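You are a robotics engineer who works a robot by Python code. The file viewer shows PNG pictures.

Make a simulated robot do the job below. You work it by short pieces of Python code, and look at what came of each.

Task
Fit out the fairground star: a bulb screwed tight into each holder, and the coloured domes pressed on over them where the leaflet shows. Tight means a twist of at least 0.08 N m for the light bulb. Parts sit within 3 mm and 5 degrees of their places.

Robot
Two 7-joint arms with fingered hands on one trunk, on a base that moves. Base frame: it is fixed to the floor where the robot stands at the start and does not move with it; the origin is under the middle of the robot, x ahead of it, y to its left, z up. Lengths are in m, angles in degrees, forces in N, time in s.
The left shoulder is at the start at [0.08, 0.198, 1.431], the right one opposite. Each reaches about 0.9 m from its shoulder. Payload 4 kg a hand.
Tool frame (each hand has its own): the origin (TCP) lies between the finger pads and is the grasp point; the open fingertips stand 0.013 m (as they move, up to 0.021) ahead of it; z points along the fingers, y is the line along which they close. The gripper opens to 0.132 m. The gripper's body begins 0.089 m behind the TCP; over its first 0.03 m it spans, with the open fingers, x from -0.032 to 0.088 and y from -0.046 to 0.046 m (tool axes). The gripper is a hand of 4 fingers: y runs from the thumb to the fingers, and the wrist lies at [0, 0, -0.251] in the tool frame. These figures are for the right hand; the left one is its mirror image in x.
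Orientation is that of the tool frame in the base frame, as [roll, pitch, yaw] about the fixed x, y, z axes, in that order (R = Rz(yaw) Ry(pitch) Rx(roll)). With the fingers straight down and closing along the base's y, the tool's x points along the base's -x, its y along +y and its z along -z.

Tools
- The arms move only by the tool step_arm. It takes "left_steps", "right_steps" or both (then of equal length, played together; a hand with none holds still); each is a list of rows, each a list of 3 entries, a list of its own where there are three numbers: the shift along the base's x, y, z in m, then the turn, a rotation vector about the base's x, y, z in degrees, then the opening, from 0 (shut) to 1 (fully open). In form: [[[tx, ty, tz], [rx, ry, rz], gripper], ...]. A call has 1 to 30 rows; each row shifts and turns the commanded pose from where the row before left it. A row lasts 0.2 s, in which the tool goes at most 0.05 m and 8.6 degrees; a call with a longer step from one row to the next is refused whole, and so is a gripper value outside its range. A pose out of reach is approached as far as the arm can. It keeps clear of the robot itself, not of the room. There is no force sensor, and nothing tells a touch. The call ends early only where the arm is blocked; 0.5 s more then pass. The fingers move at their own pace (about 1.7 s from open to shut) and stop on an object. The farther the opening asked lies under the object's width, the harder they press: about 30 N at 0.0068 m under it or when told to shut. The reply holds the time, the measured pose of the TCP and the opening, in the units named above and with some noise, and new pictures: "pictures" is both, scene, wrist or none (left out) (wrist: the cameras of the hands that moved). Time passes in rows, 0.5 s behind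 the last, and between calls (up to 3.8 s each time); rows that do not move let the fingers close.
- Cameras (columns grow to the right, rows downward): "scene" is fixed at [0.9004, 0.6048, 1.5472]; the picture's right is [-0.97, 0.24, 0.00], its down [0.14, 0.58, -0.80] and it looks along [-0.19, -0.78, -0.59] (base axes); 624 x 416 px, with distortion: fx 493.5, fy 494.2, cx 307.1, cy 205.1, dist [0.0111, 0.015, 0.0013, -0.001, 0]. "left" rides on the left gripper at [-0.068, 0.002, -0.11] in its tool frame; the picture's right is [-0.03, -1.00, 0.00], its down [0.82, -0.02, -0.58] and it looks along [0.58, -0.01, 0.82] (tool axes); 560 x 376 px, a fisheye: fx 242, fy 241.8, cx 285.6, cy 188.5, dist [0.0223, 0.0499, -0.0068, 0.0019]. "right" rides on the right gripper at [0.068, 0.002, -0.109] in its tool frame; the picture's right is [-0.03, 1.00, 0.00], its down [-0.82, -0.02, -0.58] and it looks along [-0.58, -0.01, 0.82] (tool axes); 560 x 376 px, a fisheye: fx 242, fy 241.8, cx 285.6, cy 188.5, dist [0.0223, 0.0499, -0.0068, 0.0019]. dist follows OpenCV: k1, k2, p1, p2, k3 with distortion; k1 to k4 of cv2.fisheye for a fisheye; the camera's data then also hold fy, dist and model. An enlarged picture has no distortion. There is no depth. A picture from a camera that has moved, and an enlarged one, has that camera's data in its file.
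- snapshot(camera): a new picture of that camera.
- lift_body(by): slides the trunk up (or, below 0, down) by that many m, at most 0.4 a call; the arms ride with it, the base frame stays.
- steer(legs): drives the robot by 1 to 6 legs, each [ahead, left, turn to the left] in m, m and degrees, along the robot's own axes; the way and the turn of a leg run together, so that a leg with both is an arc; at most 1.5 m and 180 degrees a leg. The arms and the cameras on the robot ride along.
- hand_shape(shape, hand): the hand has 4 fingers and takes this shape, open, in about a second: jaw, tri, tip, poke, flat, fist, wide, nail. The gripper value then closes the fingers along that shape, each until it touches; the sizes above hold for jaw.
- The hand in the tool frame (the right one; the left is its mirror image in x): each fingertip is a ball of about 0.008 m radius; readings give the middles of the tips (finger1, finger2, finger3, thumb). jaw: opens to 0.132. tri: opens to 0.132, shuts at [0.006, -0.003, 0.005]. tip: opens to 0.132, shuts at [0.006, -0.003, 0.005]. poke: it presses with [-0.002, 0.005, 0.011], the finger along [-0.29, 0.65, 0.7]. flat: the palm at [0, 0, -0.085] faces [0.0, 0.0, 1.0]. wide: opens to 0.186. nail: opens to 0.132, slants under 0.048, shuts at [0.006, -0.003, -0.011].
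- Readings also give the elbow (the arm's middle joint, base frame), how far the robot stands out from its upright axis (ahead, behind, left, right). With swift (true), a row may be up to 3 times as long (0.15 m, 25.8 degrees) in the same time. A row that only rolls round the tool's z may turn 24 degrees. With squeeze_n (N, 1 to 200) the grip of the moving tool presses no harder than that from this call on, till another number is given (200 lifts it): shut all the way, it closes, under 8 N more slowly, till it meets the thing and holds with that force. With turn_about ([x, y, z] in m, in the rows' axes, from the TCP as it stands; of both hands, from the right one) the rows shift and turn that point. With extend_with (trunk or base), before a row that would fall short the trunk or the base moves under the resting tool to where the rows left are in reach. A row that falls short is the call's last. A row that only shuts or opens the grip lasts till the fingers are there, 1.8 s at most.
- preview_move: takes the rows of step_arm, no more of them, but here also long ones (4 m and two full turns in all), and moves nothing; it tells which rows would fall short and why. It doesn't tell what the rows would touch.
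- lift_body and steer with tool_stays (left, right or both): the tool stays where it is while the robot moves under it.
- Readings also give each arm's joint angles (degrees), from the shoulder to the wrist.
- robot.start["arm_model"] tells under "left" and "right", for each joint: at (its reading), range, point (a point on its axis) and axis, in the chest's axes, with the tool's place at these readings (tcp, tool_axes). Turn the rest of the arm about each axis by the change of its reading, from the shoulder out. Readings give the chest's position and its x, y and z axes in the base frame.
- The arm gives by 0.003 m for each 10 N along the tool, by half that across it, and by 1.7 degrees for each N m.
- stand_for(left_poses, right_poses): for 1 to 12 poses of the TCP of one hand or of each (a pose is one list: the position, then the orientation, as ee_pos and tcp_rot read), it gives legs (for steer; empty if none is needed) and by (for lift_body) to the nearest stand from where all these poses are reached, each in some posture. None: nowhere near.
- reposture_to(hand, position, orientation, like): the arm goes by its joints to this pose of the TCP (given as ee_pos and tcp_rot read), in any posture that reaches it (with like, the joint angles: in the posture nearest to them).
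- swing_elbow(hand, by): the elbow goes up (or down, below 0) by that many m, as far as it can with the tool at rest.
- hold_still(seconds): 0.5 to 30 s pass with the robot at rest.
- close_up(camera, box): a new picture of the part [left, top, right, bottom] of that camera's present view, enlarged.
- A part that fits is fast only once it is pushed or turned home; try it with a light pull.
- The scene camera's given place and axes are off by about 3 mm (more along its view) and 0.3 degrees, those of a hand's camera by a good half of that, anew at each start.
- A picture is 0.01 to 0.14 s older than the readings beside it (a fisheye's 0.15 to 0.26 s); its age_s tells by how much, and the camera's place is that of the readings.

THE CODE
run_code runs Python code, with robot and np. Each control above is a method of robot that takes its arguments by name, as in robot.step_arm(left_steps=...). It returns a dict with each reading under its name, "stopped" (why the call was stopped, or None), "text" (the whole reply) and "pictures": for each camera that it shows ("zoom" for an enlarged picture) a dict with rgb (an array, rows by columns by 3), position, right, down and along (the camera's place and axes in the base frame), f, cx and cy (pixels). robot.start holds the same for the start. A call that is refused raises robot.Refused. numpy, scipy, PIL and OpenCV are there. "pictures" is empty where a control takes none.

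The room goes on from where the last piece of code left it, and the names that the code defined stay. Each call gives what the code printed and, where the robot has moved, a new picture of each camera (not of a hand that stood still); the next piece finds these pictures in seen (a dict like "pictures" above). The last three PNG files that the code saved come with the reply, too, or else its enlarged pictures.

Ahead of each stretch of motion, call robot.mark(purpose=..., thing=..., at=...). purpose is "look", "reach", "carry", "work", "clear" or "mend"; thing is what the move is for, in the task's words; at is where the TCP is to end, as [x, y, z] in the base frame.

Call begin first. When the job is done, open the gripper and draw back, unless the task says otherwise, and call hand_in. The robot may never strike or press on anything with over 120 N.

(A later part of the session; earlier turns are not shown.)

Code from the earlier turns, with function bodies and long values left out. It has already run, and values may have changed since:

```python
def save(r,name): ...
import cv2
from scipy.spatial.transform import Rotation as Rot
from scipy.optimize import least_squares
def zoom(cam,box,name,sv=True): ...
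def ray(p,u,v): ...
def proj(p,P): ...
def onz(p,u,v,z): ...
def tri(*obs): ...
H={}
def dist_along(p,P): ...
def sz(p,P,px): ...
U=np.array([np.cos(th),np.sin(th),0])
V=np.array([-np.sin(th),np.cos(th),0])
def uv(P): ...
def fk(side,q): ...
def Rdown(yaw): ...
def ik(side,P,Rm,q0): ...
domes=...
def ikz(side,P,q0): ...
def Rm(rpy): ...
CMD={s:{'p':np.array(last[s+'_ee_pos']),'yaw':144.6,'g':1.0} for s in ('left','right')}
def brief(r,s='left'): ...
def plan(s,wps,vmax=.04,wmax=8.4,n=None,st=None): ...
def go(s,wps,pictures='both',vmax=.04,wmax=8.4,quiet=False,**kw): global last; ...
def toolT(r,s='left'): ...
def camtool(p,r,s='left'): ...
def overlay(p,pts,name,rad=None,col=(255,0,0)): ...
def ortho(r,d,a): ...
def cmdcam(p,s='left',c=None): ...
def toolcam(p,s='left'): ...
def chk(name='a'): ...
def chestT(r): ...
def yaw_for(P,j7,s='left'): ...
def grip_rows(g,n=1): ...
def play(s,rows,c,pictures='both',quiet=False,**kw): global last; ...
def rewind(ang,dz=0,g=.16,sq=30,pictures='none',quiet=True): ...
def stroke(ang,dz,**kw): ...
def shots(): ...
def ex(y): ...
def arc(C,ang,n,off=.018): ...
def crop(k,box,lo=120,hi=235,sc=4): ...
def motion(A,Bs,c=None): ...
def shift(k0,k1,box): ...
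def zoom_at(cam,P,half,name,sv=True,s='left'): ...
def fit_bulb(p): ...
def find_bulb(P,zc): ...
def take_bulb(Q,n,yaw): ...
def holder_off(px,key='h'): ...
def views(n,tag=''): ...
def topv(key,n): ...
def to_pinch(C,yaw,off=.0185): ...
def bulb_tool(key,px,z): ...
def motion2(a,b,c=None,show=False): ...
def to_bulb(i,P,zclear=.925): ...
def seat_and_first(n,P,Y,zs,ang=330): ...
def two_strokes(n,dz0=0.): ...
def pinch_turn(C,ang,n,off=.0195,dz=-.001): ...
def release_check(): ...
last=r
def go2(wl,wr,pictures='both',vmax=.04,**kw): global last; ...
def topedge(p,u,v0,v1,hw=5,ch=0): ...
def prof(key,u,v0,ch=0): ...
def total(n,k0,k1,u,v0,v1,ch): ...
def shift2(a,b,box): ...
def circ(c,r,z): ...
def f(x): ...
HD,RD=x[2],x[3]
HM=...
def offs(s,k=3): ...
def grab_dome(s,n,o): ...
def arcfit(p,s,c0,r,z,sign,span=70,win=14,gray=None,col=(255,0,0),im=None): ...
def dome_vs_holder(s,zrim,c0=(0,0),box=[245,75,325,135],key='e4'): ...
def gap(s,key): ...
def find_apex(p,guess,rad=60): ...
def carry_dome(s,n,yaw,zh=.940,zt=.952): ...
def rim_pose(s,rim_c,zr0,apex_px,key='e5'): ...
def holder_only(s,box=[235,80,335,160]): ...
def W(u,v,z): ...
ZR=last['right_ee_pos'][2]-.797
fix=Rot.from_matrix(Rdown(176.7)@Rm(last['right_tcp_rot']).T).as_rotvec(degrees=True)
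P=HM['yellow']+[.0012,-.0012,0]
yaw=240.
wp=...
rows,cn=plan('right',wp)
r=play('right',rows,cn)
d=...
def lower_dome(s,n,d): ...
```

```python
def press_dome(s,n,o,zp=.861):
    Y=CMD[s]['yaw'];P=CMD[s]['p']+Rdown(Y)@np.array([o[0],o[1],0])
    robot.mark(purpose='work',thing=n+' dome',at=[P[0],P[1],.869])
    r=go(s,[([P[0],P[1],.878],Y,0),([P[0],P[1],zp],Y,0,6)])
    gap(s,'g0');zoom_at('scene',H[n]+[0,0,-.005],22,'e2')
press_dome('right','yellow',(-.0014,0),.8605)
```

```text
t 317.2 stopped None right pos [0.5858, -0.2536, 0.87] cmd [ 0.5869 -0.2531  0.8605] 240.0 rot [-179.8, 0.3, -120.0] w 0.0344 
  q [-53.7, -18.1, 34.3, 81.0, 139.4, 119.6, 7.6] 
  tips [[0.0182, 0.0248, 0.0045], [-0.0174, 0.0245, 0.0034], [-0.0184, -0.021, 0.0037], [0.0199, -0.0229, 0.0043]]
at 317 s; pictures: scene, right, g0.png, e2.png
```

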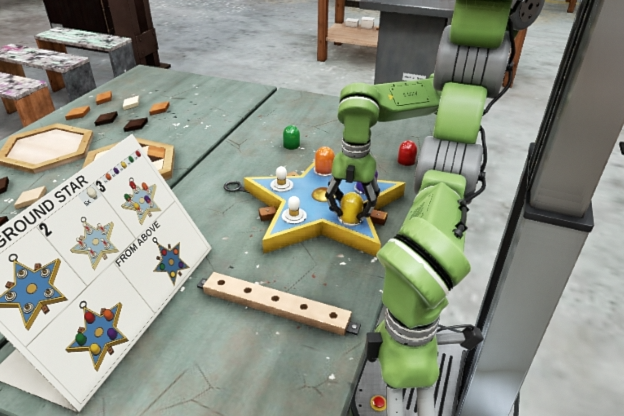

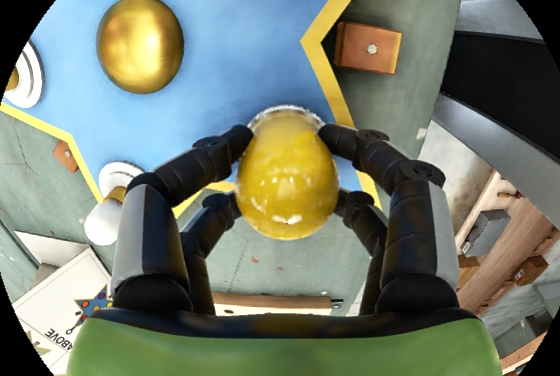

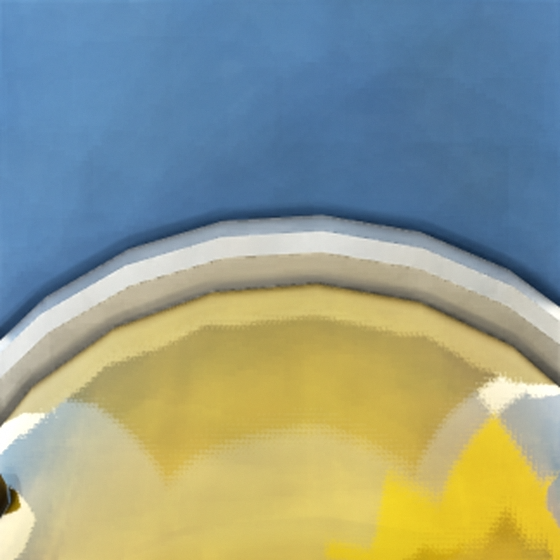

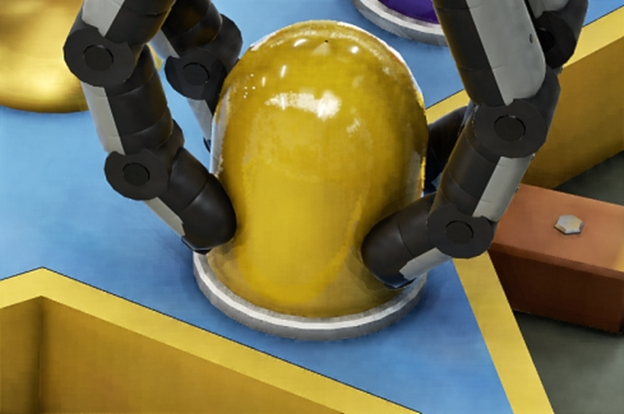

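```python
def dome_from_scene(n):
    p=zoom_at('scene',domes[n]+[0,0,.005],18,'ds');g=proj(p,[[domes[n][0],domes[n][1],.8606]])[0]
    hsv=cv2.cvtColor(p['rgb'],cv2.COLOR_RGB2HSV);m=(hsv[:,:,1]>120).astype(np.uint8);m=cv2.morphologyEx(m,cv2.MORPH_CLOSE,np.ones((21,21),np.uint8))
    k,lab,st,ce=cv2.connectedComponentsWithStats(m);i=lab[207,312];x0,y0,w,h,_=st[i]
    def f(x):
        c_=proj(p,circ(x,RD,.797));c2=proj(p,circ(x,RD,.797+HD-RD));u=np.r_[c_[:,0],c2[:,0]]
        return [(u.max()+u.min())/2-(x0+w/2),c_[:,1].max()-(y0+h)]
    return np.r_[least_squares(f,domes[n][:2],x_scale=.001).x+[.006,.003],0]
def let_go(s,n):
    c=CMD[s];robot.mark(purpose='clear',thing=n+' dome',at=[*c['p'][:2],.94])
    rows,cn=plan(s,[([*c['p'][:2],.8702],c['yaw'],0,2)]);cn['g']=.5
    return play(s,rows+grip_rows(.5),cn,pictures='none')
Dg=dome_from_scene('green');Dr=dome_from_scene('red');print(Dg,Dr,domes['green'],domes['red'])
c=CMD['right']
wp=[([*c['p'][:2],.94],240,.55,2),([*(c['p']+.96*(Dg-c['p']))[:2],.947],190,.65),([Dg[0],Dg[1],.94],187,.65,2)]
print(robot.preview_move(right_steps=plan('right',wp)[0])['text'])
let_go('right','yellow')
robot.mark(purpose='reach',thing='green dome',at=[Dg[0],Dg[1],.827])
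r=go('right',wp)
p=zoom('right',[246,72,326,152],'d1');a=find_apex(p,(280,392),80);print(a)
```

```text
[ 0.63427342 -0.69039803  0.        ] [ 0.32971933 -0.51910688  0.        ] [ 0.62942169 -0.68817292  0.828     ] [ 0.3256 -0.5216  0.83  ]
every row is in reach
right fingertips at the last pose, as now bent (base frame): [[0.612, -0.67, 0.935], [0.648, -0.665, 0.935], [0.654, -0.71, 0.935], [0.616, -0.717, 0.935]]
t 319.3 stopped None right pos [0.5861, -0.254, 0.8705] cmd [ 0.5869 -0.2531  0.8702] 240.0 rot [180.0, 0.1, -120.1] w 0.0661 
  q [-53.7, -18.4, 34.7, 81.1, 139.0, 120.2, 7.2] 
  tips [[0.0179, 0.0408, 0.0051], [-0.0175, 0.0417, 0.0044], [-0.0177, -0.0407, 0.0048], [0.0186, -0.0415, 0.0049]]
t 323.5 stopped None right pos [0.6326, -0.692, 0.9398] cmd [ 0.6343 -0.6904  0.94  ] 187 rot [180.0, -0.2, -173.0] w 0.084 
  q [6.8, 14.5, 30.6, 55.1, 136.4, 124.5, -2.9] 
  tips [[0.0181, 0.0514, 0.0054], [-0.0183, 0.0514, 0.005], [-0.0177, -0.0506, 0.005], [0.0203, -0.0508, 0.0044]]
(np.int64(304), np.int64(378), 0.61610347032547)
at 324 s; pictures: scene, right, ds.png, d1.png
```

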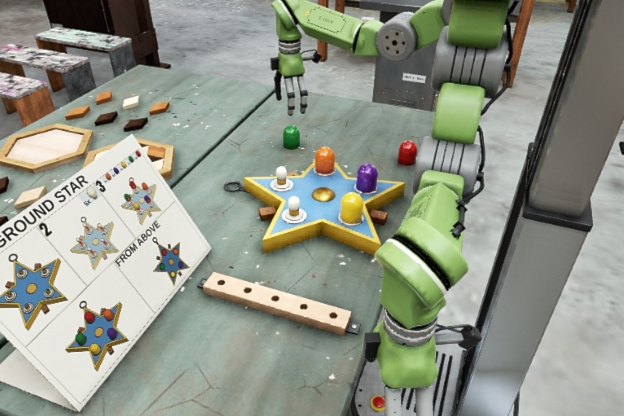

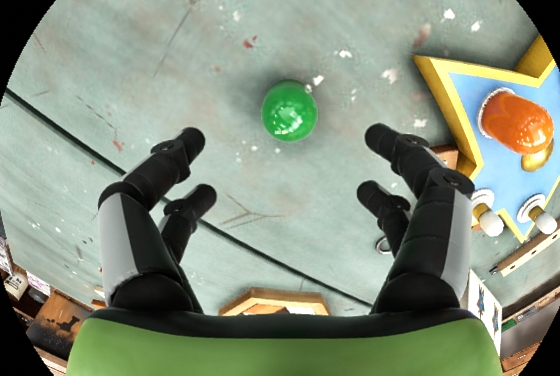

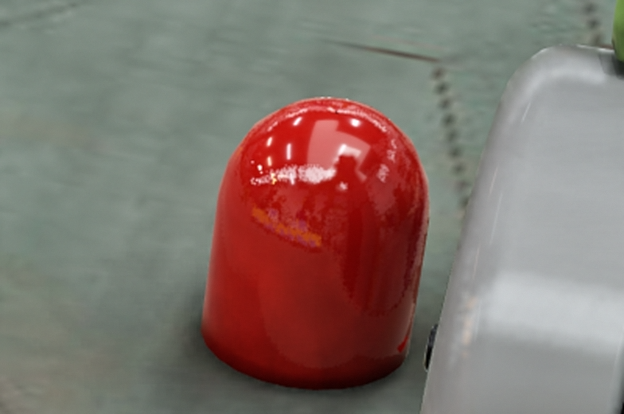

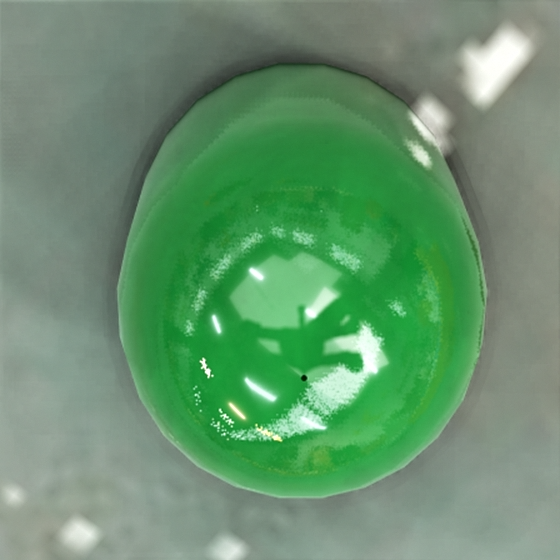

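```python
o=onz(toolcam(p,'right'),a[0],a[1],last['right_ee_pos'][2]-.797-HD);print(o)
r=grab_dome('right','green',o);ZR=last['right_ee_pos'][2]-.797
r=carry_dome('right','green',245.,zt=.957)
if not r['stopped']:
    d=dome_vs_holder('right',ZR);p=zoom('right',[262,195,310,243],'e5');print(find_apex(p,(280,290)));zoom_at('scene',H['green']+[0,0,.035],38,'e2')
```

```text
[-0.00065634  0.0031118   0.07916769]
t 326.6 stopped None right pos [0.6338, -0.6876, 0.8266] cmd [ 0.6345 -0.6872  0.8271] 187 rot [180.0, -0.2, -173.0] w 0.0335 
  q [6.4, 23.6, 12.5, 45.2, 150.3, 97.4, 11.5] 
  tips [[0.0177, 0.0247, 0.0046], [-0.0181, 0.0244, 0.0048], [-0.0173, -0.0233, 0.0044], [0.0187, -0.0228, 0.0054]]
t 330.2 stopped None right pos [0.711, -0.2932, 0.9392] cmd [ 0.7128 -0.2912  0.94  ] 245.0 rot [-180.0, -0.1, -114.9] w 0.0333 
  q [-44.2, 3.0, 36.2, 63.8, 133.3, 129.1, -12.9] 
  tips [[0.0177, 0.0247, 0.0046], [-0.0186, 0.0251, 0.0034], [-0.0173, -0.0233, 0.0044], [0.0187, -0.0228, 0.0054]]
holder [ 0.38 -0.66] 0.12 rim [-0.92  0.38] 0.1 move mm [  0.35  -1.72 -69.8 ]
(np.int64(293), np.int64(298), 0.6733207702636719)
at 330 s; pictures: scene, right, e4.png, e5.png, e2.png
```

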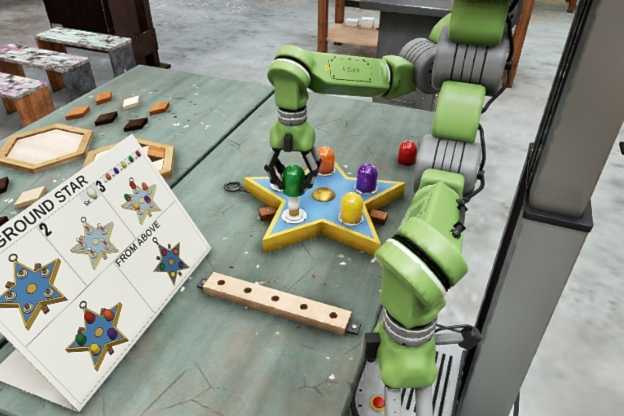

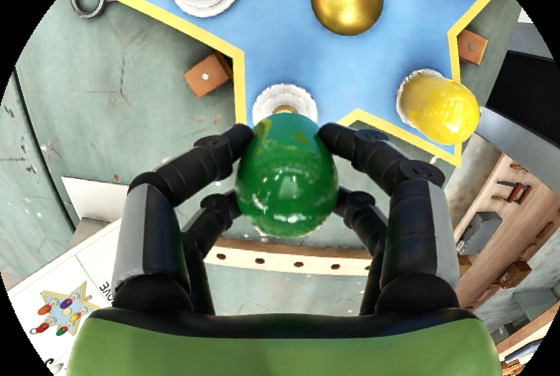

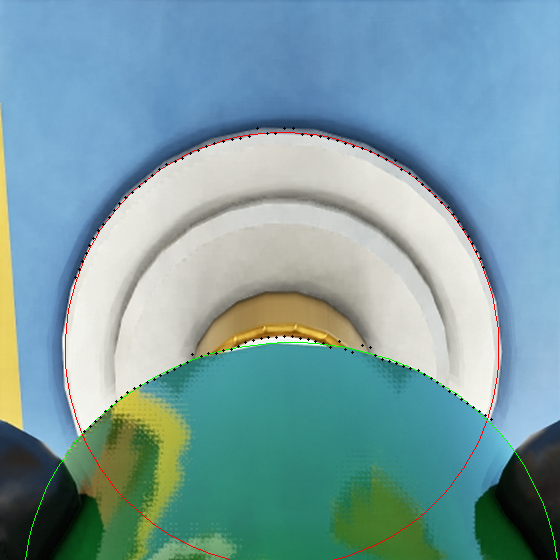

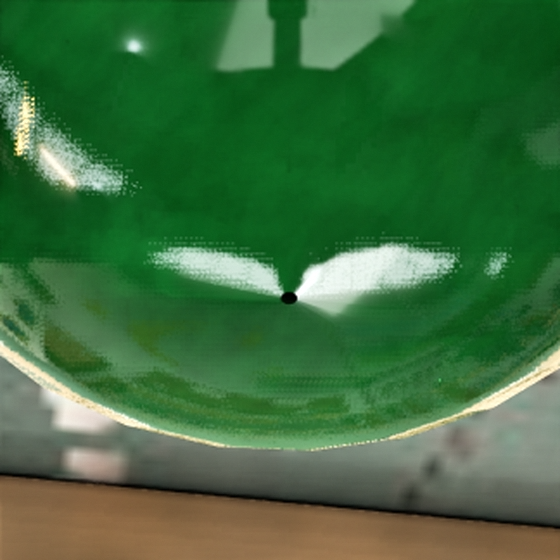

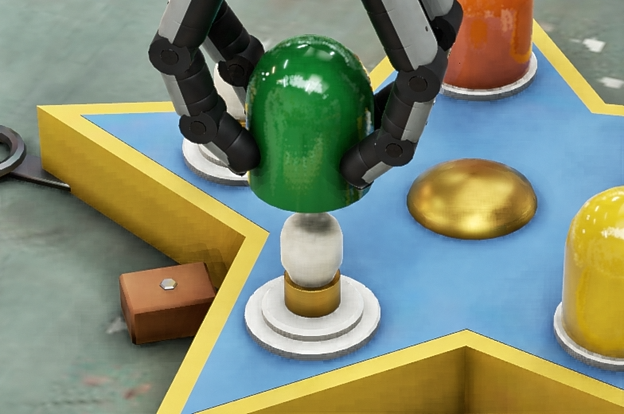

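```python
rim=rim_pose('right',(-.00092,.00038),ZR,(289,298))
d=Rdown(245.)@np.array([.00038-rim[0],-.00066-rim[1],0]);print(d)
hc=lower_dome('right','green',d)
```

```text
rim [-0.19  0.4  27.22] apex [ -0.19   0.41 -36.41]
[ 7.22242511e-04 -9.61360136e-04 -1.29918169e-19]
t 332.5 stopped None right pos [0.7111, -0.2945, 0.8794] cmd [ 0.7136 -0.2921  0.88  ] 245.0 rot [-179.9, -0.1, -114.9] w 0.0329 
  q [-43.9, 6.6, 26.6, 60.8, 141.6, 115.1, -4.9] 
  tips [[0.0177, 0.0247, 0.0046], [-0.0186, 0.0251, 0.0034], [-0.0173, -0.0233, 0.0044], [0.0187, -0.0228, 0.0054]]
holder [-1.67  1.36] 0.06
at 332 s; pictures: scene, right, e4.png, e2.png
```

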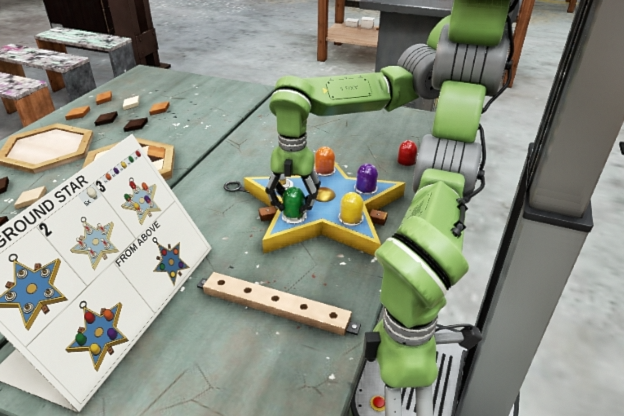

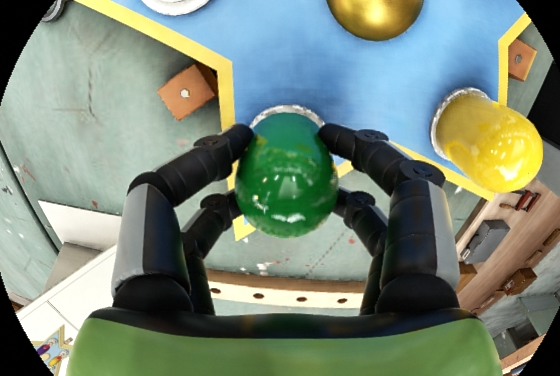

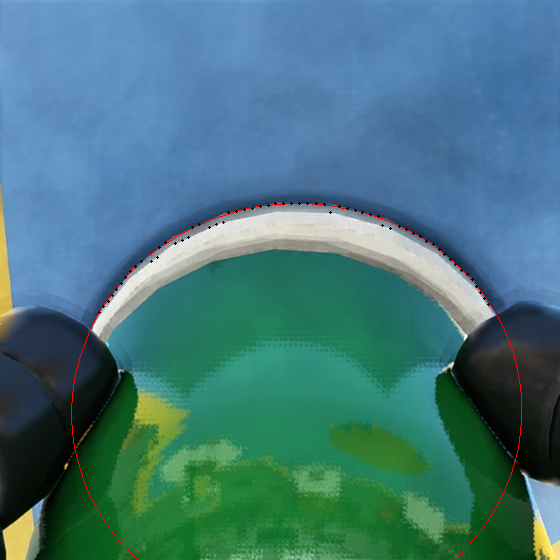

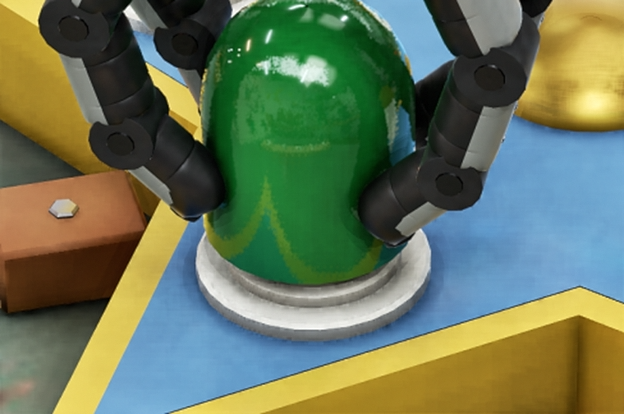

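```python
press_dome('right','green',(hc[0]-rim[0],hc[1]-rim[1]),.861)
```

```text
t 334.1 stopped None right pos [0.7133, -0.2911, 0.8685] cmd [ 0.7133 -0.2904  0.861 ] 245.0 rot [-179.5, 0.0, -114.8] w 0.0337 
  q [-44.2, 8.0, 24.7, 59.4, 143.2, 112.2, -3.0] 
  tips [[0.018, 0.0239, 0.0034], [-0.0181, 0.0245, 0.0039], [-0.0176, -0.0222, 0.0044], [0.0187, -0.0228, 0.0054]]
at 334 s; pictures: scene, right, g0.png, e2.png
```

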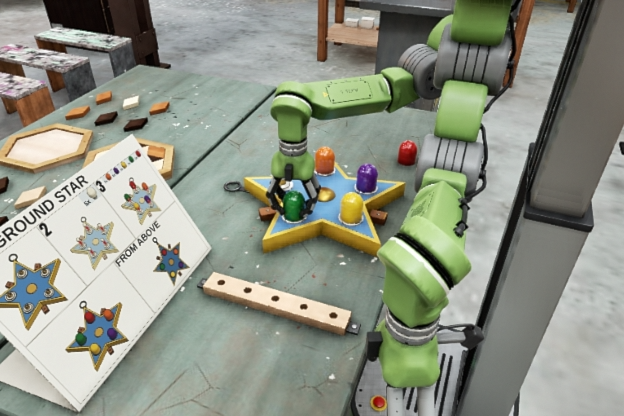

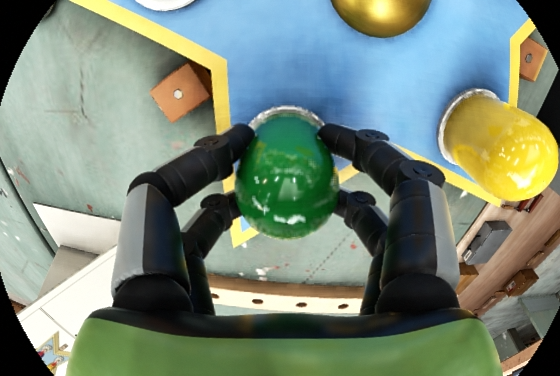

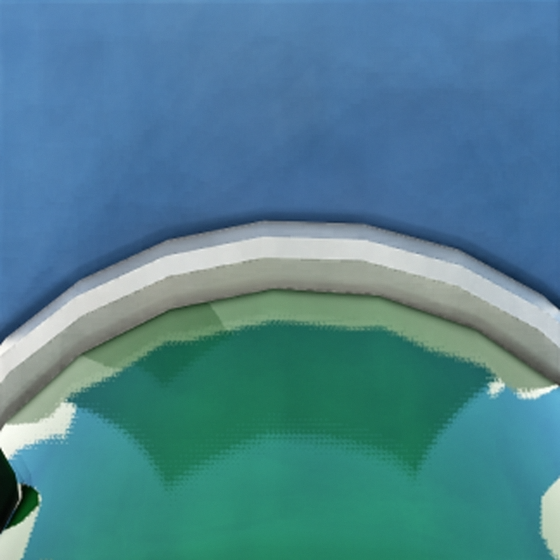

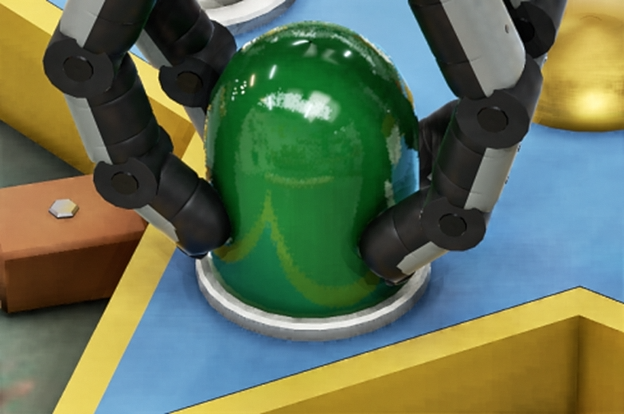

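```python
c=CMD['right'];print(uv(Dr))
for yaw in (180,144.6,100):
    wp=[([*c['p'][:2],.94],245,.55,2),(W(.72,-.15,.945),245+.6*(yaw-245),.6),([Dr[0],Dr[1],.94],yaw,.65),([Dr[0],Dr[1],.827],yaw,.45)]
    rows,_=plan('right',wp);print(yaw,len(rows),robot.preview_move(right_steps=rows)['text'])
print(robot.stand_for(right_poses=[[Dr[0],Dr[1],.827,180,0,170],[Dr[0],Dr[1],.94,180,0,170],[.7153,-.4235,.95,180,0,200],[.7153,-.4235,.865,180,0,200]])['text'])
```

```text
[ 0.569 -0.234  0.   ]
180 19 right hand would fall short: row 16, 17, 18, 19 (row 16: the arm would meet the robot's body; short by 0.03 m and 5.0 degrees; no clear posture reaches the last pose from here; it does with the base 0.1 m ahead and 0.0 to the left; it does with the tool turned by [0.0, 15.0, 0.0] degrees about the base axes; with extend_with the robot looks for a place from which the rows are in reach)
right fingertips at the last pose, as now bent (base frame): [[0.311, -0.496, 0.822], [0.347, -0.496, 0.822], [0.347, -0.542, 0.823], [0.31, -0.543, 0.822]]
144.6 19 right hand would fall short: row 16, 17, 18, 19 (row 16: the arm would meet the robot's body; short by 0.029 m and 7.0 degrees; no clear posture reaches the last pose from here; it does with the base 0.1 m ahead and 0.0 to the left; it does with the tool turned by [-3.0, 15.0, 0.0] degrees about the base axes; with extend_with the robot looks for a place from which the rows are in reach)
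right fingertips at the last pose, as now bent (base frame): [[0.328, -0.49, 0.822], [0.357, -0.511, 0.822], [0.33, -0.549, 0.823], [0.3, -0.528, 0.822]]
100 23 right hand would fall short: row 20, 21, 22, 23 (row 20: the arm would meet the robot's body; short by 0.025 m and 8.0 degrees; no clear posture reaches the last pose from here; it does with the base 0.1 m ahead and 0.0 to the left; it does with the tool turned by [-3.0, 15.0, 0.0] degrees about the base axes; with extend_with the robot looks for a place from which the rows are in reach)
right fingertips at the last pose, as now bent (base frame): [[0.349, -0.499, 0.823], [0.355, -0.534, 0.823], [0.31, -0.542, 0.823], [0.303, -0.506, 0.822]]
legs: [[0.0, 0.0, 15.0]]
by: 0.0
at 334 s; pictures: scene
```

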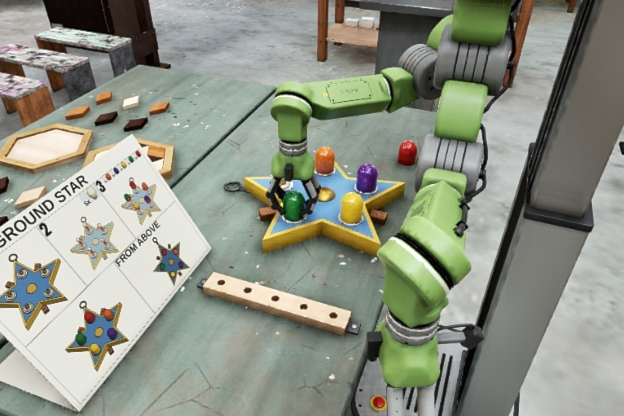

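```python
c=CMD['right']
for du,dv in [(-.08,-.06),(-.08,-.1),(-.1,-.03),(-.12,0),(-.14,0),(-.16,0),(-.15,.05),(-.18,.03)]:
    sh=-W(du,dv,0);A_=np.array([Dr[0],Dr[1],0])+sh;B_=HM['red']*[1,1,0]+sh;G_=c['p']*[1,1,0]+sh
    z=lambda h:np.array([0,0,h])
    wp=[([*c['p'][:2],.945],245,.55),(A_+z(.945),165,.65),(A_+z(.827),165,.45),(A_+z(.87),165,.45),(A_+.17*(B_-A_)+z(.945),175,0),(B_+z(.957),225,0),(B_+z(.86),225,0)]
    rows,_=plan('right',wp,vmax=.07,wmax=20);t_=robot.preview_move(right_steps=rows)['text'];print((du,dv),len(rows),t_.split('right fingertips')[0][:230])
```

```text
(-0.08, -0.06) 20 every row is in reach

(-0.08, -0.1) 19 right hand would fall short: row 19 (row 19: the arm is stretched; short by 0.012 m and 0.0 degrees; the last pose is in reach with the trunk moved by -0.15 m; with extend_with the robot looks for a place from which the rows are i
(-0.1, -0.03) 20 every row is in reach

(-0.12, 0) 20 every row is in reach

(-0.14, 0) 20 right hand would fall short: row 20 (row 20: the arm is stretched; short by 0.029 m and 0.0 degrees; the last pose is in reach with the trunk moved by -0.05 m; with extend_with the robot looks for a place from which the rows are i
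(-0.16, 0) 20 right hand would fall short: row 19, 20 (row 19: the arm is stretched; short by 0.023 m and 0.0 degrees; the last pose is in reach with the trunk moved by -0.1 m; with extend_with the robot looks for a place from which the rows ar
(-0.15, 0.05) 21 right hand would fall short: row 21 (row 21: the arm is stretched; short by 0.018 m and 0.0 degrees; the last pose is in reach with the trunk moved by -0.15 m; with extend_with the robot looks for a place from which the rows are i
(-0.18, 0.03) 21 right hand would fall short: row 20, 21 (row 20: the arm is stretched; short by 0.046 m and 0.0 degrees; the last pose is in reach with the trunk moved by -0.1 m; with extend_with the robot looks for a place from which the rows ar
at 334 s; pictures: scene
```

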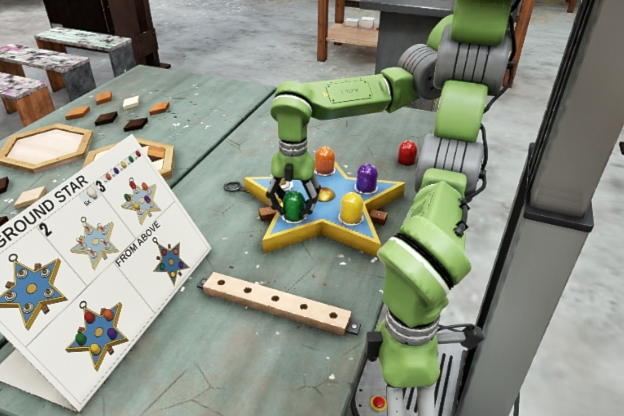

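```python
Qy=np.array([.3582,-.7527,.8265]);Py=HM['yellow']
wp=[([*c['p'][:2],.945],245,.55),([*Qy[:2],.945],144.6,.65),(Qy,144.6,0),([*(Qy+.17*(Py-Qy))[:2],.945],160,0),([*(Qy+.3*(Py-Qy))[:2],.952],173,0),([*(Qy+.45*(Py-Qy))[:2],.957],187,0),([*(Qy+.6*(Py-Qy))[:2],.957],200,0),([*Py[:2],.957],240,0)]
rows,_=plan('right',wp,vmax=.08,wmax=30);print(len(rows),robot.preview_move(right_steps=rows)['text'])
for du,dv in [(-.09,-.05),(-.1,-.05),(-.11,-.03),(-.1,-.07)]:
    sh=-W(du,dv,0);A_=np.array([Dr[0],Dr[1],0])+sh;B_=HM['red']*[1,1,0]+sh
    wp=[([*c['p'][:2],.945],245,.55),(A_+z(.945),165,.65),(A_+z(.827),165,.45),(A_+z(.87),165,.45),(A_+.17*(B_-A_)+z(.945),175,0),(B_+z(.957),225,0),(B_+z(.86),225,0)]
    rows,_=plan('right',wp,vmax=.05,wmax=20);t_=robot.preview_move(right_steps=rows)['text'];print((du,dv),len(rows),t_.split('right fingertips')[0][:230])
```

```text
22 every row is in reach
right fingertips at the last pose, as now bent (base frame): [[0.554, -0.259, 0.952], [0.572, -0.228, 0.952], [0.612, -0.251, 0.952], [0.594, -0.283, 0.951]]
(-0.09, -0.05) 26 every row is in reach

(-0.1, -0.05) 26 every row is in reach

(-0.11, -0.03) 26 every row is in reach

(-0.1, -0.07) 25 right hand would fall short: row 25 (row 25: the arm is stretched; short by 0.016 m and 0.0 degrees; the last pose is in reach with the trunk moved by -0.15 m; with extend_with the robot looks for a place from which the rows are i
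at 334 s; pictures: scene
```

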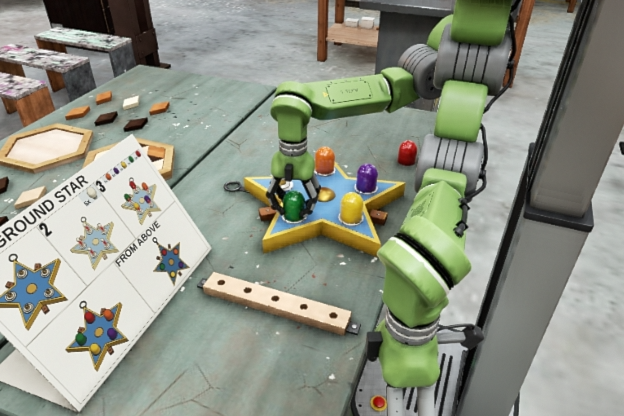

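```python
let_go('right','green');c=CMD['right']
go('right',[([*c['p'][:2],.95],c['yaw']-15,.6,3)],pictures='none')
robot.mark(purpose='reach',thing='red dome',at=[Dr[0],Dr[1],.827])
r=robot.steer(legs=[[0,0,-25.]]);last=r;print(r['text'])
```

```text
t 335.8 stopped None right pos [0.7119, -0.2922, 0.8698] cmd [ 0.7133 -0.2904  0.8702] 245.0 rot [-179.9, -0.1, -114.9] w 0.0655 
  q [-44.2, 7.3, 25.2, 60.1, 142.8, 113.0, -3.5] 
  tips [[0.018, 0.0412, 0.0046], [-0.019, 0.0414, 0.0045], [-0.0178, -0.0416, 0.0053], [0.0196, -0.0411, 0.0056]]
t 336.9 stopped None right pos [0.7125, -0.2919, 0.9487] cmd [ 0.7133 -0.2904  0.95  ] 230.0 rot [179.9, 0.0, -130.0] w 0.0768 
  q [-44.1, 3.6, 35.9, 65.3, 131.4, 132.3, 0.0] 
  tips [[0.018, 0.0474, 0.0046], [-0.0174, 0.0464, 0.005], [-0.0183, -0.0468, 0.0053], [0.0191, -0.0469, 0.0058]]
t: 338.7
left_ee_pos: [0.8327, 0.0619, 0.9422]
left_tcp_rot: [179.7, 0.2, -34.8]
left_width: 0.1307
left_shape: jaw
left_fingertips: [[-0.0179, 0.0747, 0.0047], [0.0183, 0.0742, 0.0052], [0.0175, -0.0739, 0.0049], [-0.0184, -0.0739, 0.0053]]
left_joint angles: [92.0, -14.8, 37.8, 85.8, 126.0, 140.2, -30.4]
left_elbow: [0.5728, -0.0967, 1.132]
right_ee_pos: [0.6174, -0.4459, 0.9481]
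right_tcp_rot: [180.0, 0.0, -155.0]
right_width: 0.0769
right_shape: jaw
right_fingertips: [[0.018, 0.0474, 0.0046], [-0.0174, 0.0464, 0.005], [-0.0183, -0.0468, 0.0053], [0.0191, -0.0469, 0.0058]]
right_joint angles: [-44.0, 3.6, 35.8, 65.3, 131.5, 132.2, 0.1]
right_elbow: [0.324, -0.3603, 1.158]
trunk travel left (down, up): [-0.842, -0.002]
robot x, y, heading: [0.318, -0.1536, -60.6]
stands out: [0.478, 0.275, 0.641, 0.291]
chest position: [0.318, -0.1517, 1.4338]
chest axes: [[0.4928, -0.8701, -0.0007], [0.8701, 0.4928, -0.0019], [0.002, 0.0004, 1.0]]
at 339 s; pictures: scene, right, left
```

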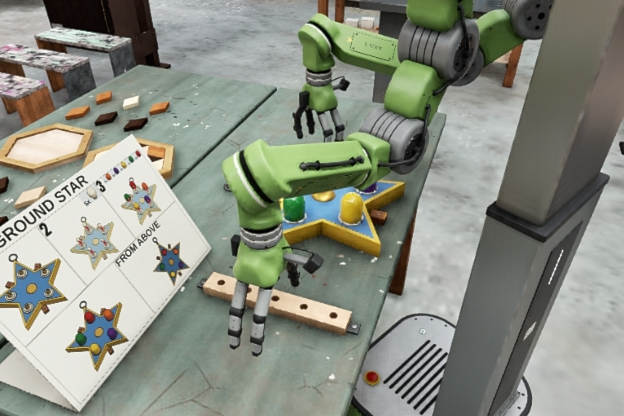

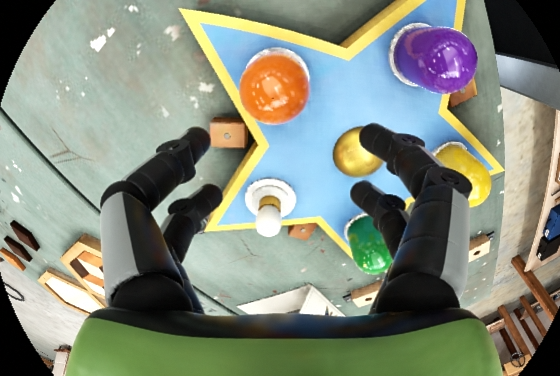

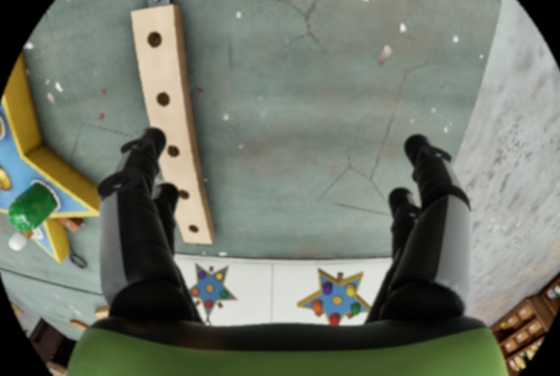

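```python
CMD['right']={'p':np.array(last['right_ee_pos'])+[.0008,0,.001],'yaw':205.,'g':.6}
CMD['left']={'p':np.array(last['left_ee_pos']),'yaw':325.,'g':1.}
c=CMD['right']
wp=[([*(c['p']+.96*(Dr-c['p']))[:2],.947],168,.65,10),([Dr[0],Dr[1],.94],167,.65,2)]
t_=robot.preview_move(right_steps=plan('right',wp+[([Dr[0],Dr[1],.827],167,.45)])[0])['text'];print(t_)
if t_.startswith('every'):
    r=go('right',wp)
    p=zoom('right',[246,72,326,152],'d1');a=find_apex(p,(280,392),80);print(a)
```

```text
every row is in reach
right fingertips at the last pose, as now bent (base frame): [[0.321, -0.47, 0.824], [0.356, -0.478, 0.824], [0.334, -0.569, 0.824], [0.298, -0.561, 0.824]]
t 342.1 stopped None right pos [0.3266, -0.5193, 0.9418] cmd [ 0.3297 -0.5191  0.94  ] 167 rot [-179.7, 0.0, 167.1] w 0.0837 
  q [-6.0, -39.0, 43.5, 102.6, 128.6, 136.3, -2.8] 
  tips [[0.0175, 0.0502, 0.0052], [-0.0183, 0.0503, 0.0052], [-0.0185, -0.0506, 0.0051], [0.019, -0.0515, 0.0045]]
(np.int64(261), np.int64(392), 0.47624897956848145)
at 342 s; pictures: scene, right, d1.png
```

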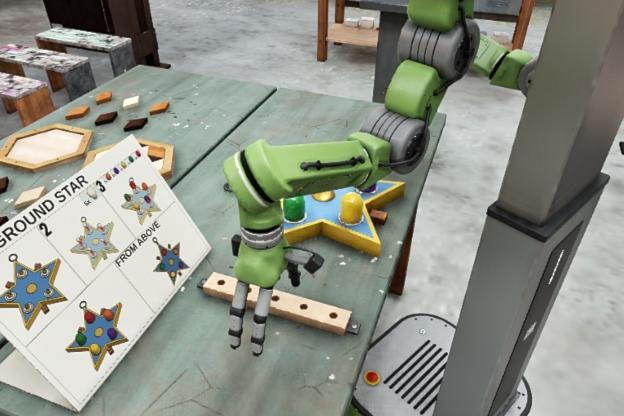

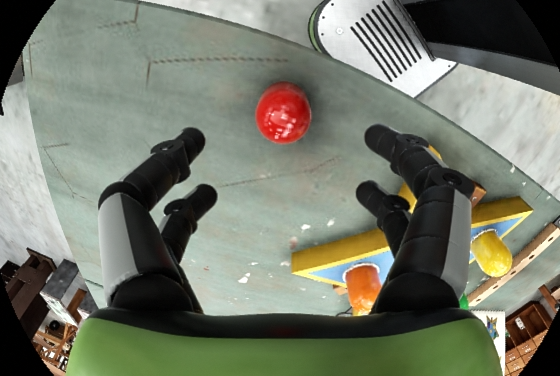

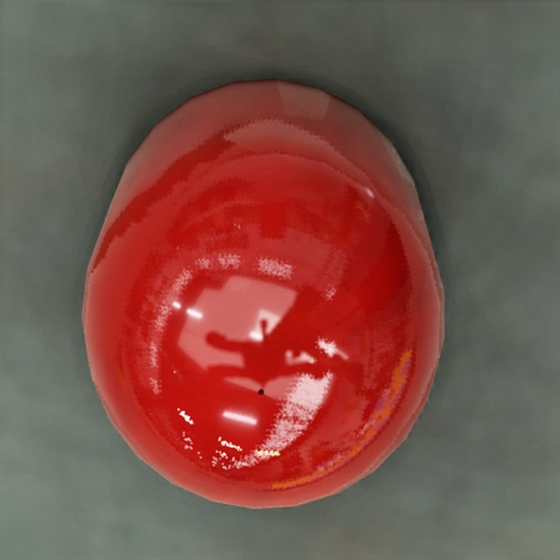

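```python
o=onz(toolcam(p,'right'),a[0],a[1],last['right_ee_pos'][2]-.797-HD);print(o)
r=grab_dome('right','red',o);ZR=last['right_ee_pos'][2]-.797
if not r['stopped']:
    r=carry_dome('right','red',210.,zt=.957)
if not r['stopped']:
    d=dome_vs_holder('right',ZR);p=zoom('right',[262,195,310,243],'e5');print(find_apex(p,(280,290)))
```

```text
[-0.00311871 -0.00250279  0.08116769]
t 345.3 stopped None right pos [0.3292, -0.5224, 0.828] cmd [ 0.3322 -0.5222  0.8257] 167 rot [-179.7, 0.0, 167.1] w 0.0349 
  q [-6.1, -28.8, 25.1, 93.7, 144.8, 109.1, 13.5] 
  tips [[0.0185, 0.0238, 0.0043], [-0.0178, 0.0231, 0.0046], [-0.0181, -0.0245, 0.0041], [0.0184, -0.0236, 0.0054]]
t 349.6 stopped None right pos [0.7134, -0.4236, 0.9413] cmd [ 0.7171 -0.4234  0.94  ] 210.0 rot [-179.9, -0.2, -149.8] w 0.0349 
  q [-49.3, 29.4, 18.1, 48.2, 140.3, 117.6, 9.2] 
  tips [[0.0185, 0.0238, 0.0043], [-0.0182, 0.0231, 0.0035], [-0.0179, -0.0239, 0.0042], [0.019, -0.024, 0.0037]]
holder [-0.78  1.41] 0.14 rim [-0.46 -0.68] 0.07 move mm [ -0.92   1.73 -70.5 ]
(np.int64(257), np.int64(275), 0.6312741637229919)
at 350 s; pictures: scene, right, e4.png, e5.png
```

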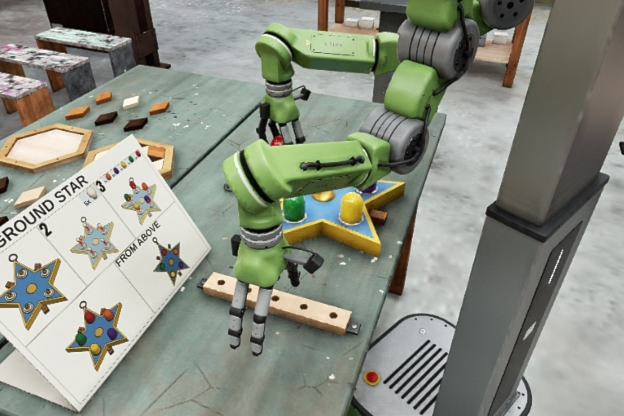

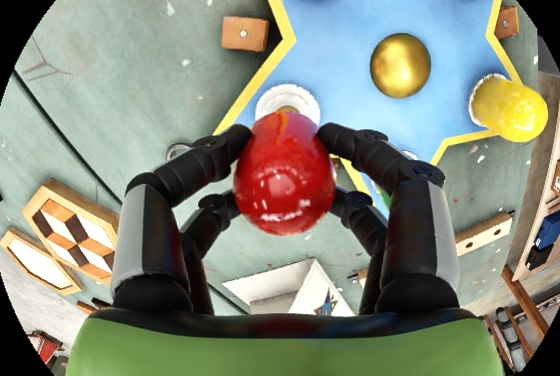

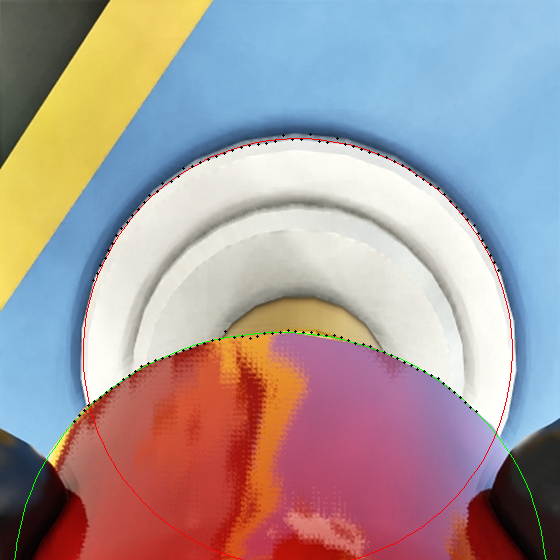

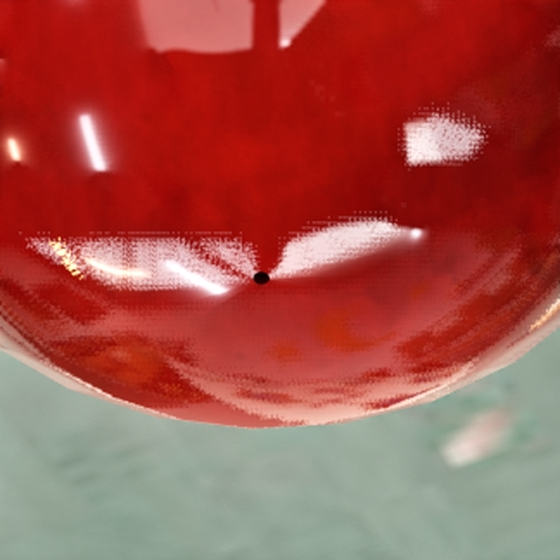

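```python
rim=rim_pose('right',(-.00046,-.00068),ZR,(262,278))
d=Rdown(210.)@np.array([-.00078-rim[0],.00141-rim[1],0])*.9;print(d)
hc=lower_dome('right','red',d)
```

```text
rim [ 0.47 -0.63 27.94] apex [  0.47  -0.85 -35.7 ]
[5.31260784e-05 2.15098319e-03 2.24874917e-19]
t 351.1 stopped None right pos [0.7148, -0.423, 0.8808] cmd [ 0.7172 -0.4213  0.88  ] 210.0 rot [-179.9, -0.2, -149.8] w 0.0347 
  q [-49.5, 35.3, 8.0, 41.3, 148.2, 102.0, 17.3] 
  tips [[0.0185, 0.0238, 0.0043], [-0.0182, 0.0231, 0.0035], [-0.0179, -0.0239, 0.0042], [0.019, -0.024, 0.0037]]
holder [ 0.67 -1.51] 0.23
at 351 s; pictures: scene, right, e4.png, e2.png
```

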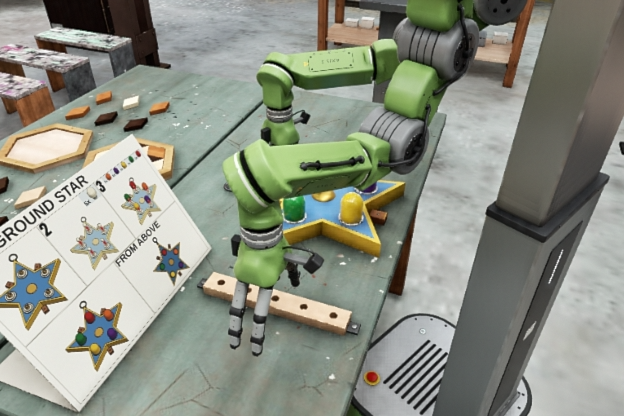

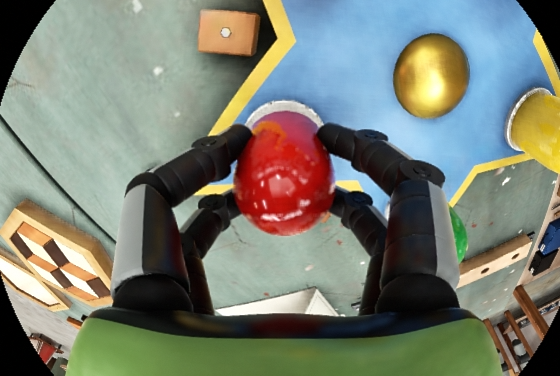

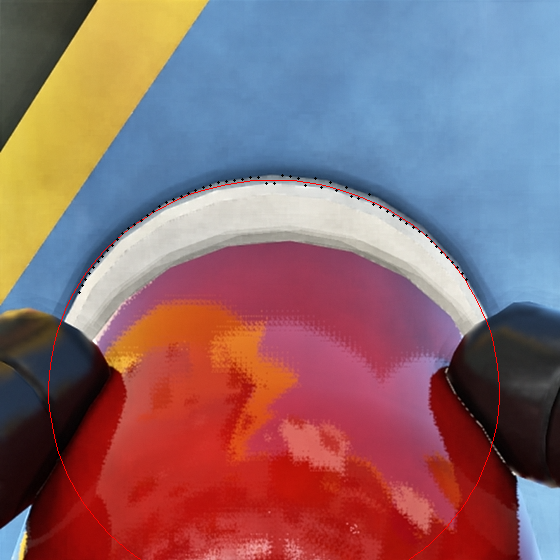

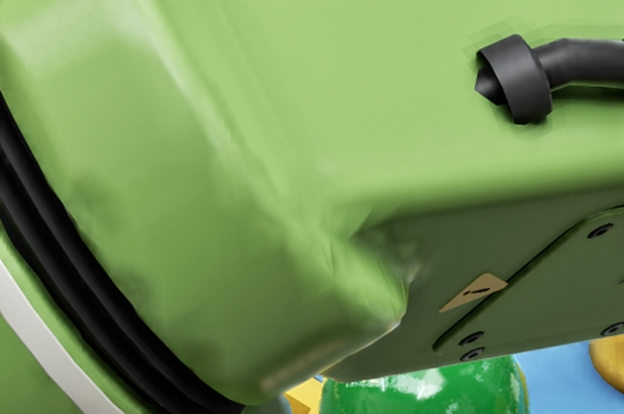

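```python
press_dome('right','red',(.0004,-.0008),.8605)
```

```text
t 352.9 stopped None right pos [0.7151, -0.4226, 0.8715] cmd [ 0.7172 -0.4222  0.8605] 210.0 rot [-179.7, 0.1, -149.9] w 0.0349 
  q [-49.5, 38.0, 5.1, 38.4, 150.1, 97.4, 19.4] 
  tips [[0.0185, 0.0241, 0.0037], [-0.0182, 0.0231, 0.0035], [-0.0179, -0.0239, 0.0042], [0.0195, -0.0228, 0.0044]]
at 353 s; pictures: scene, right, g0.png, e2.png
```

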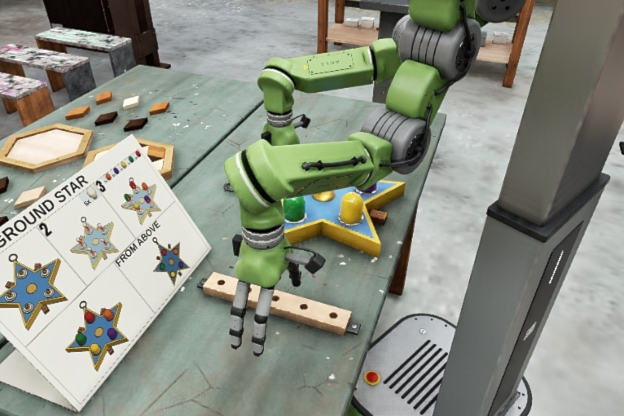

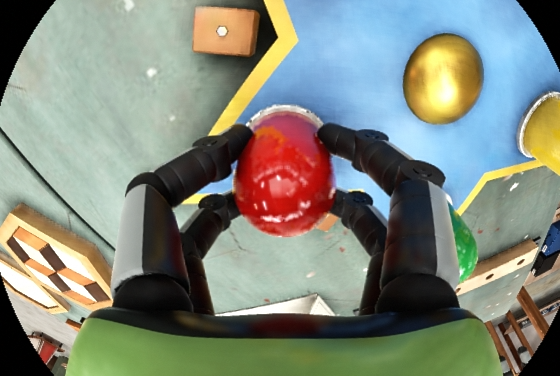

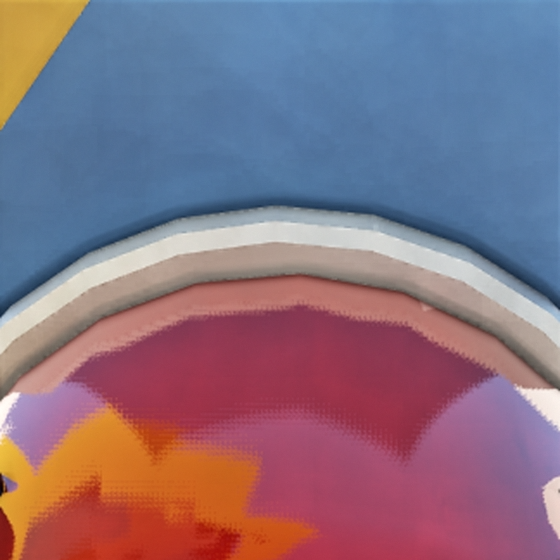

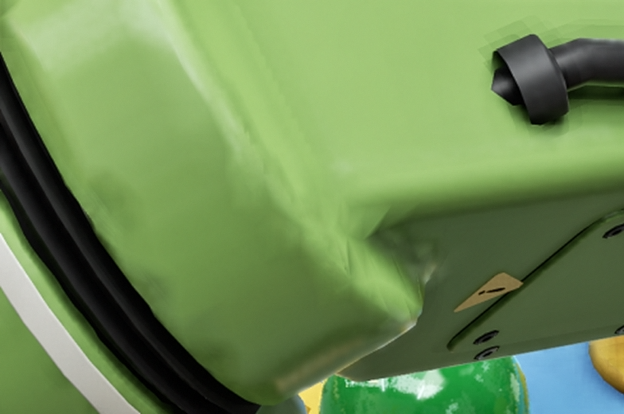

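```python
let_go('right','red');c=CMD['right']
E=W(.70,-.10,1.04)
robot.mark(purpose='clear',thing='red dome',at=list(E))
r=go('right',[([*c['p'][:2],.94],210,.6,2),(E,190,1.,7)])
r=robot.hold_still(seconds=.5);last=r
zoom('right',[170,0,500,260],'z1');zoom('scene',[230,130,420,260],'z2')
```

```text
t 354.6 stopped None right pos [0.7137, -0.4226, 0.8722] cmd [ 0.7172 -0.4222  0.8702] 210.0 rot [-179.8, -0.1, -149.9] w 0.0657 
  q [-49.5, 36.5, 6.3, 39.7, 149.5, 99.0, 18.7] 
  tips [[0.0171, 0.0404, 0.0053], [-0.0182, 0.0408, 0.0044], [-0.0185, -0.0415, 0.0044], [0.0188, -0.0406, 0.0046]]
t 357.0 stopped None right pos [0.5116, -0.4858, 1.0431] cmd [ 0.5144 -0.4852  1.04  ] 190 rot [-179.8, 0.1, -169.8] w 0.1307 
  q [-33.4, -26.0, 74.1, 67.4, 114.5, 154.3, -12.7] 
  tips [[0.018, 0.0744, 0.0054], [-0.0174, 0.074, 0.0051], [-0.0179, -0.074, 0.0055], [0.018, -0.0742, 0.0052]]
at 358 s; pictures: scene, right, z1.png, z2.png
```

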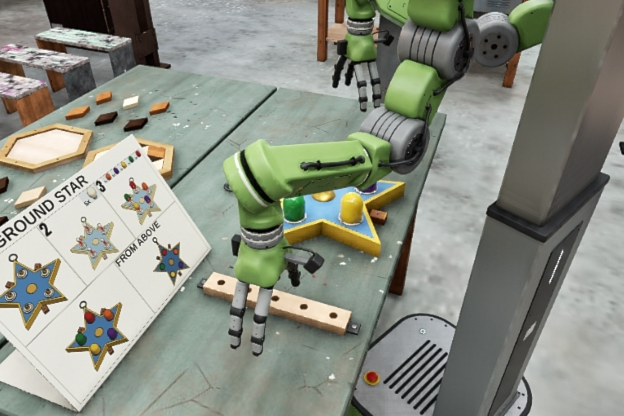

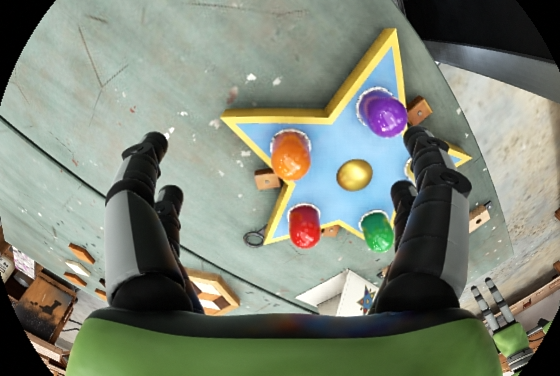

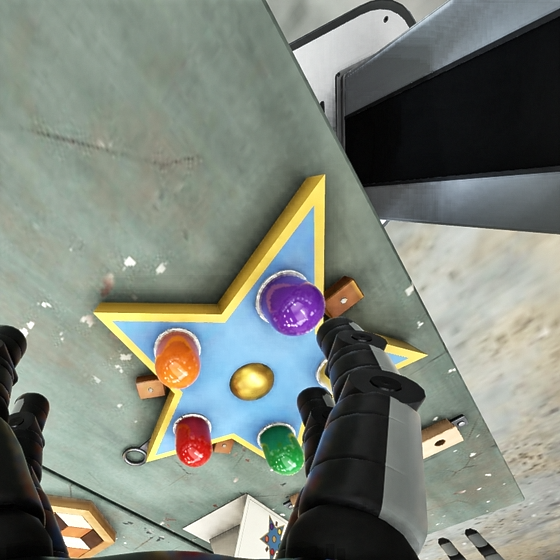

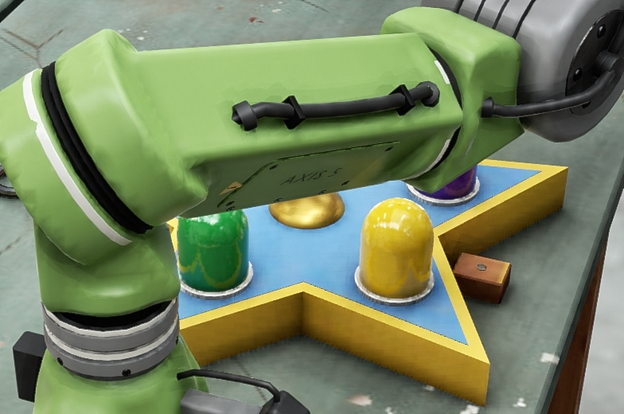

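```python
zoom('right',[255,120,335,255],'z1');zoom('right',[345,80,415,150],'z3');zoom('scene',[275,180,385,235],'z2')
```

```text
at 358 s; pictures: z1.png, z3.png, z2.png
```

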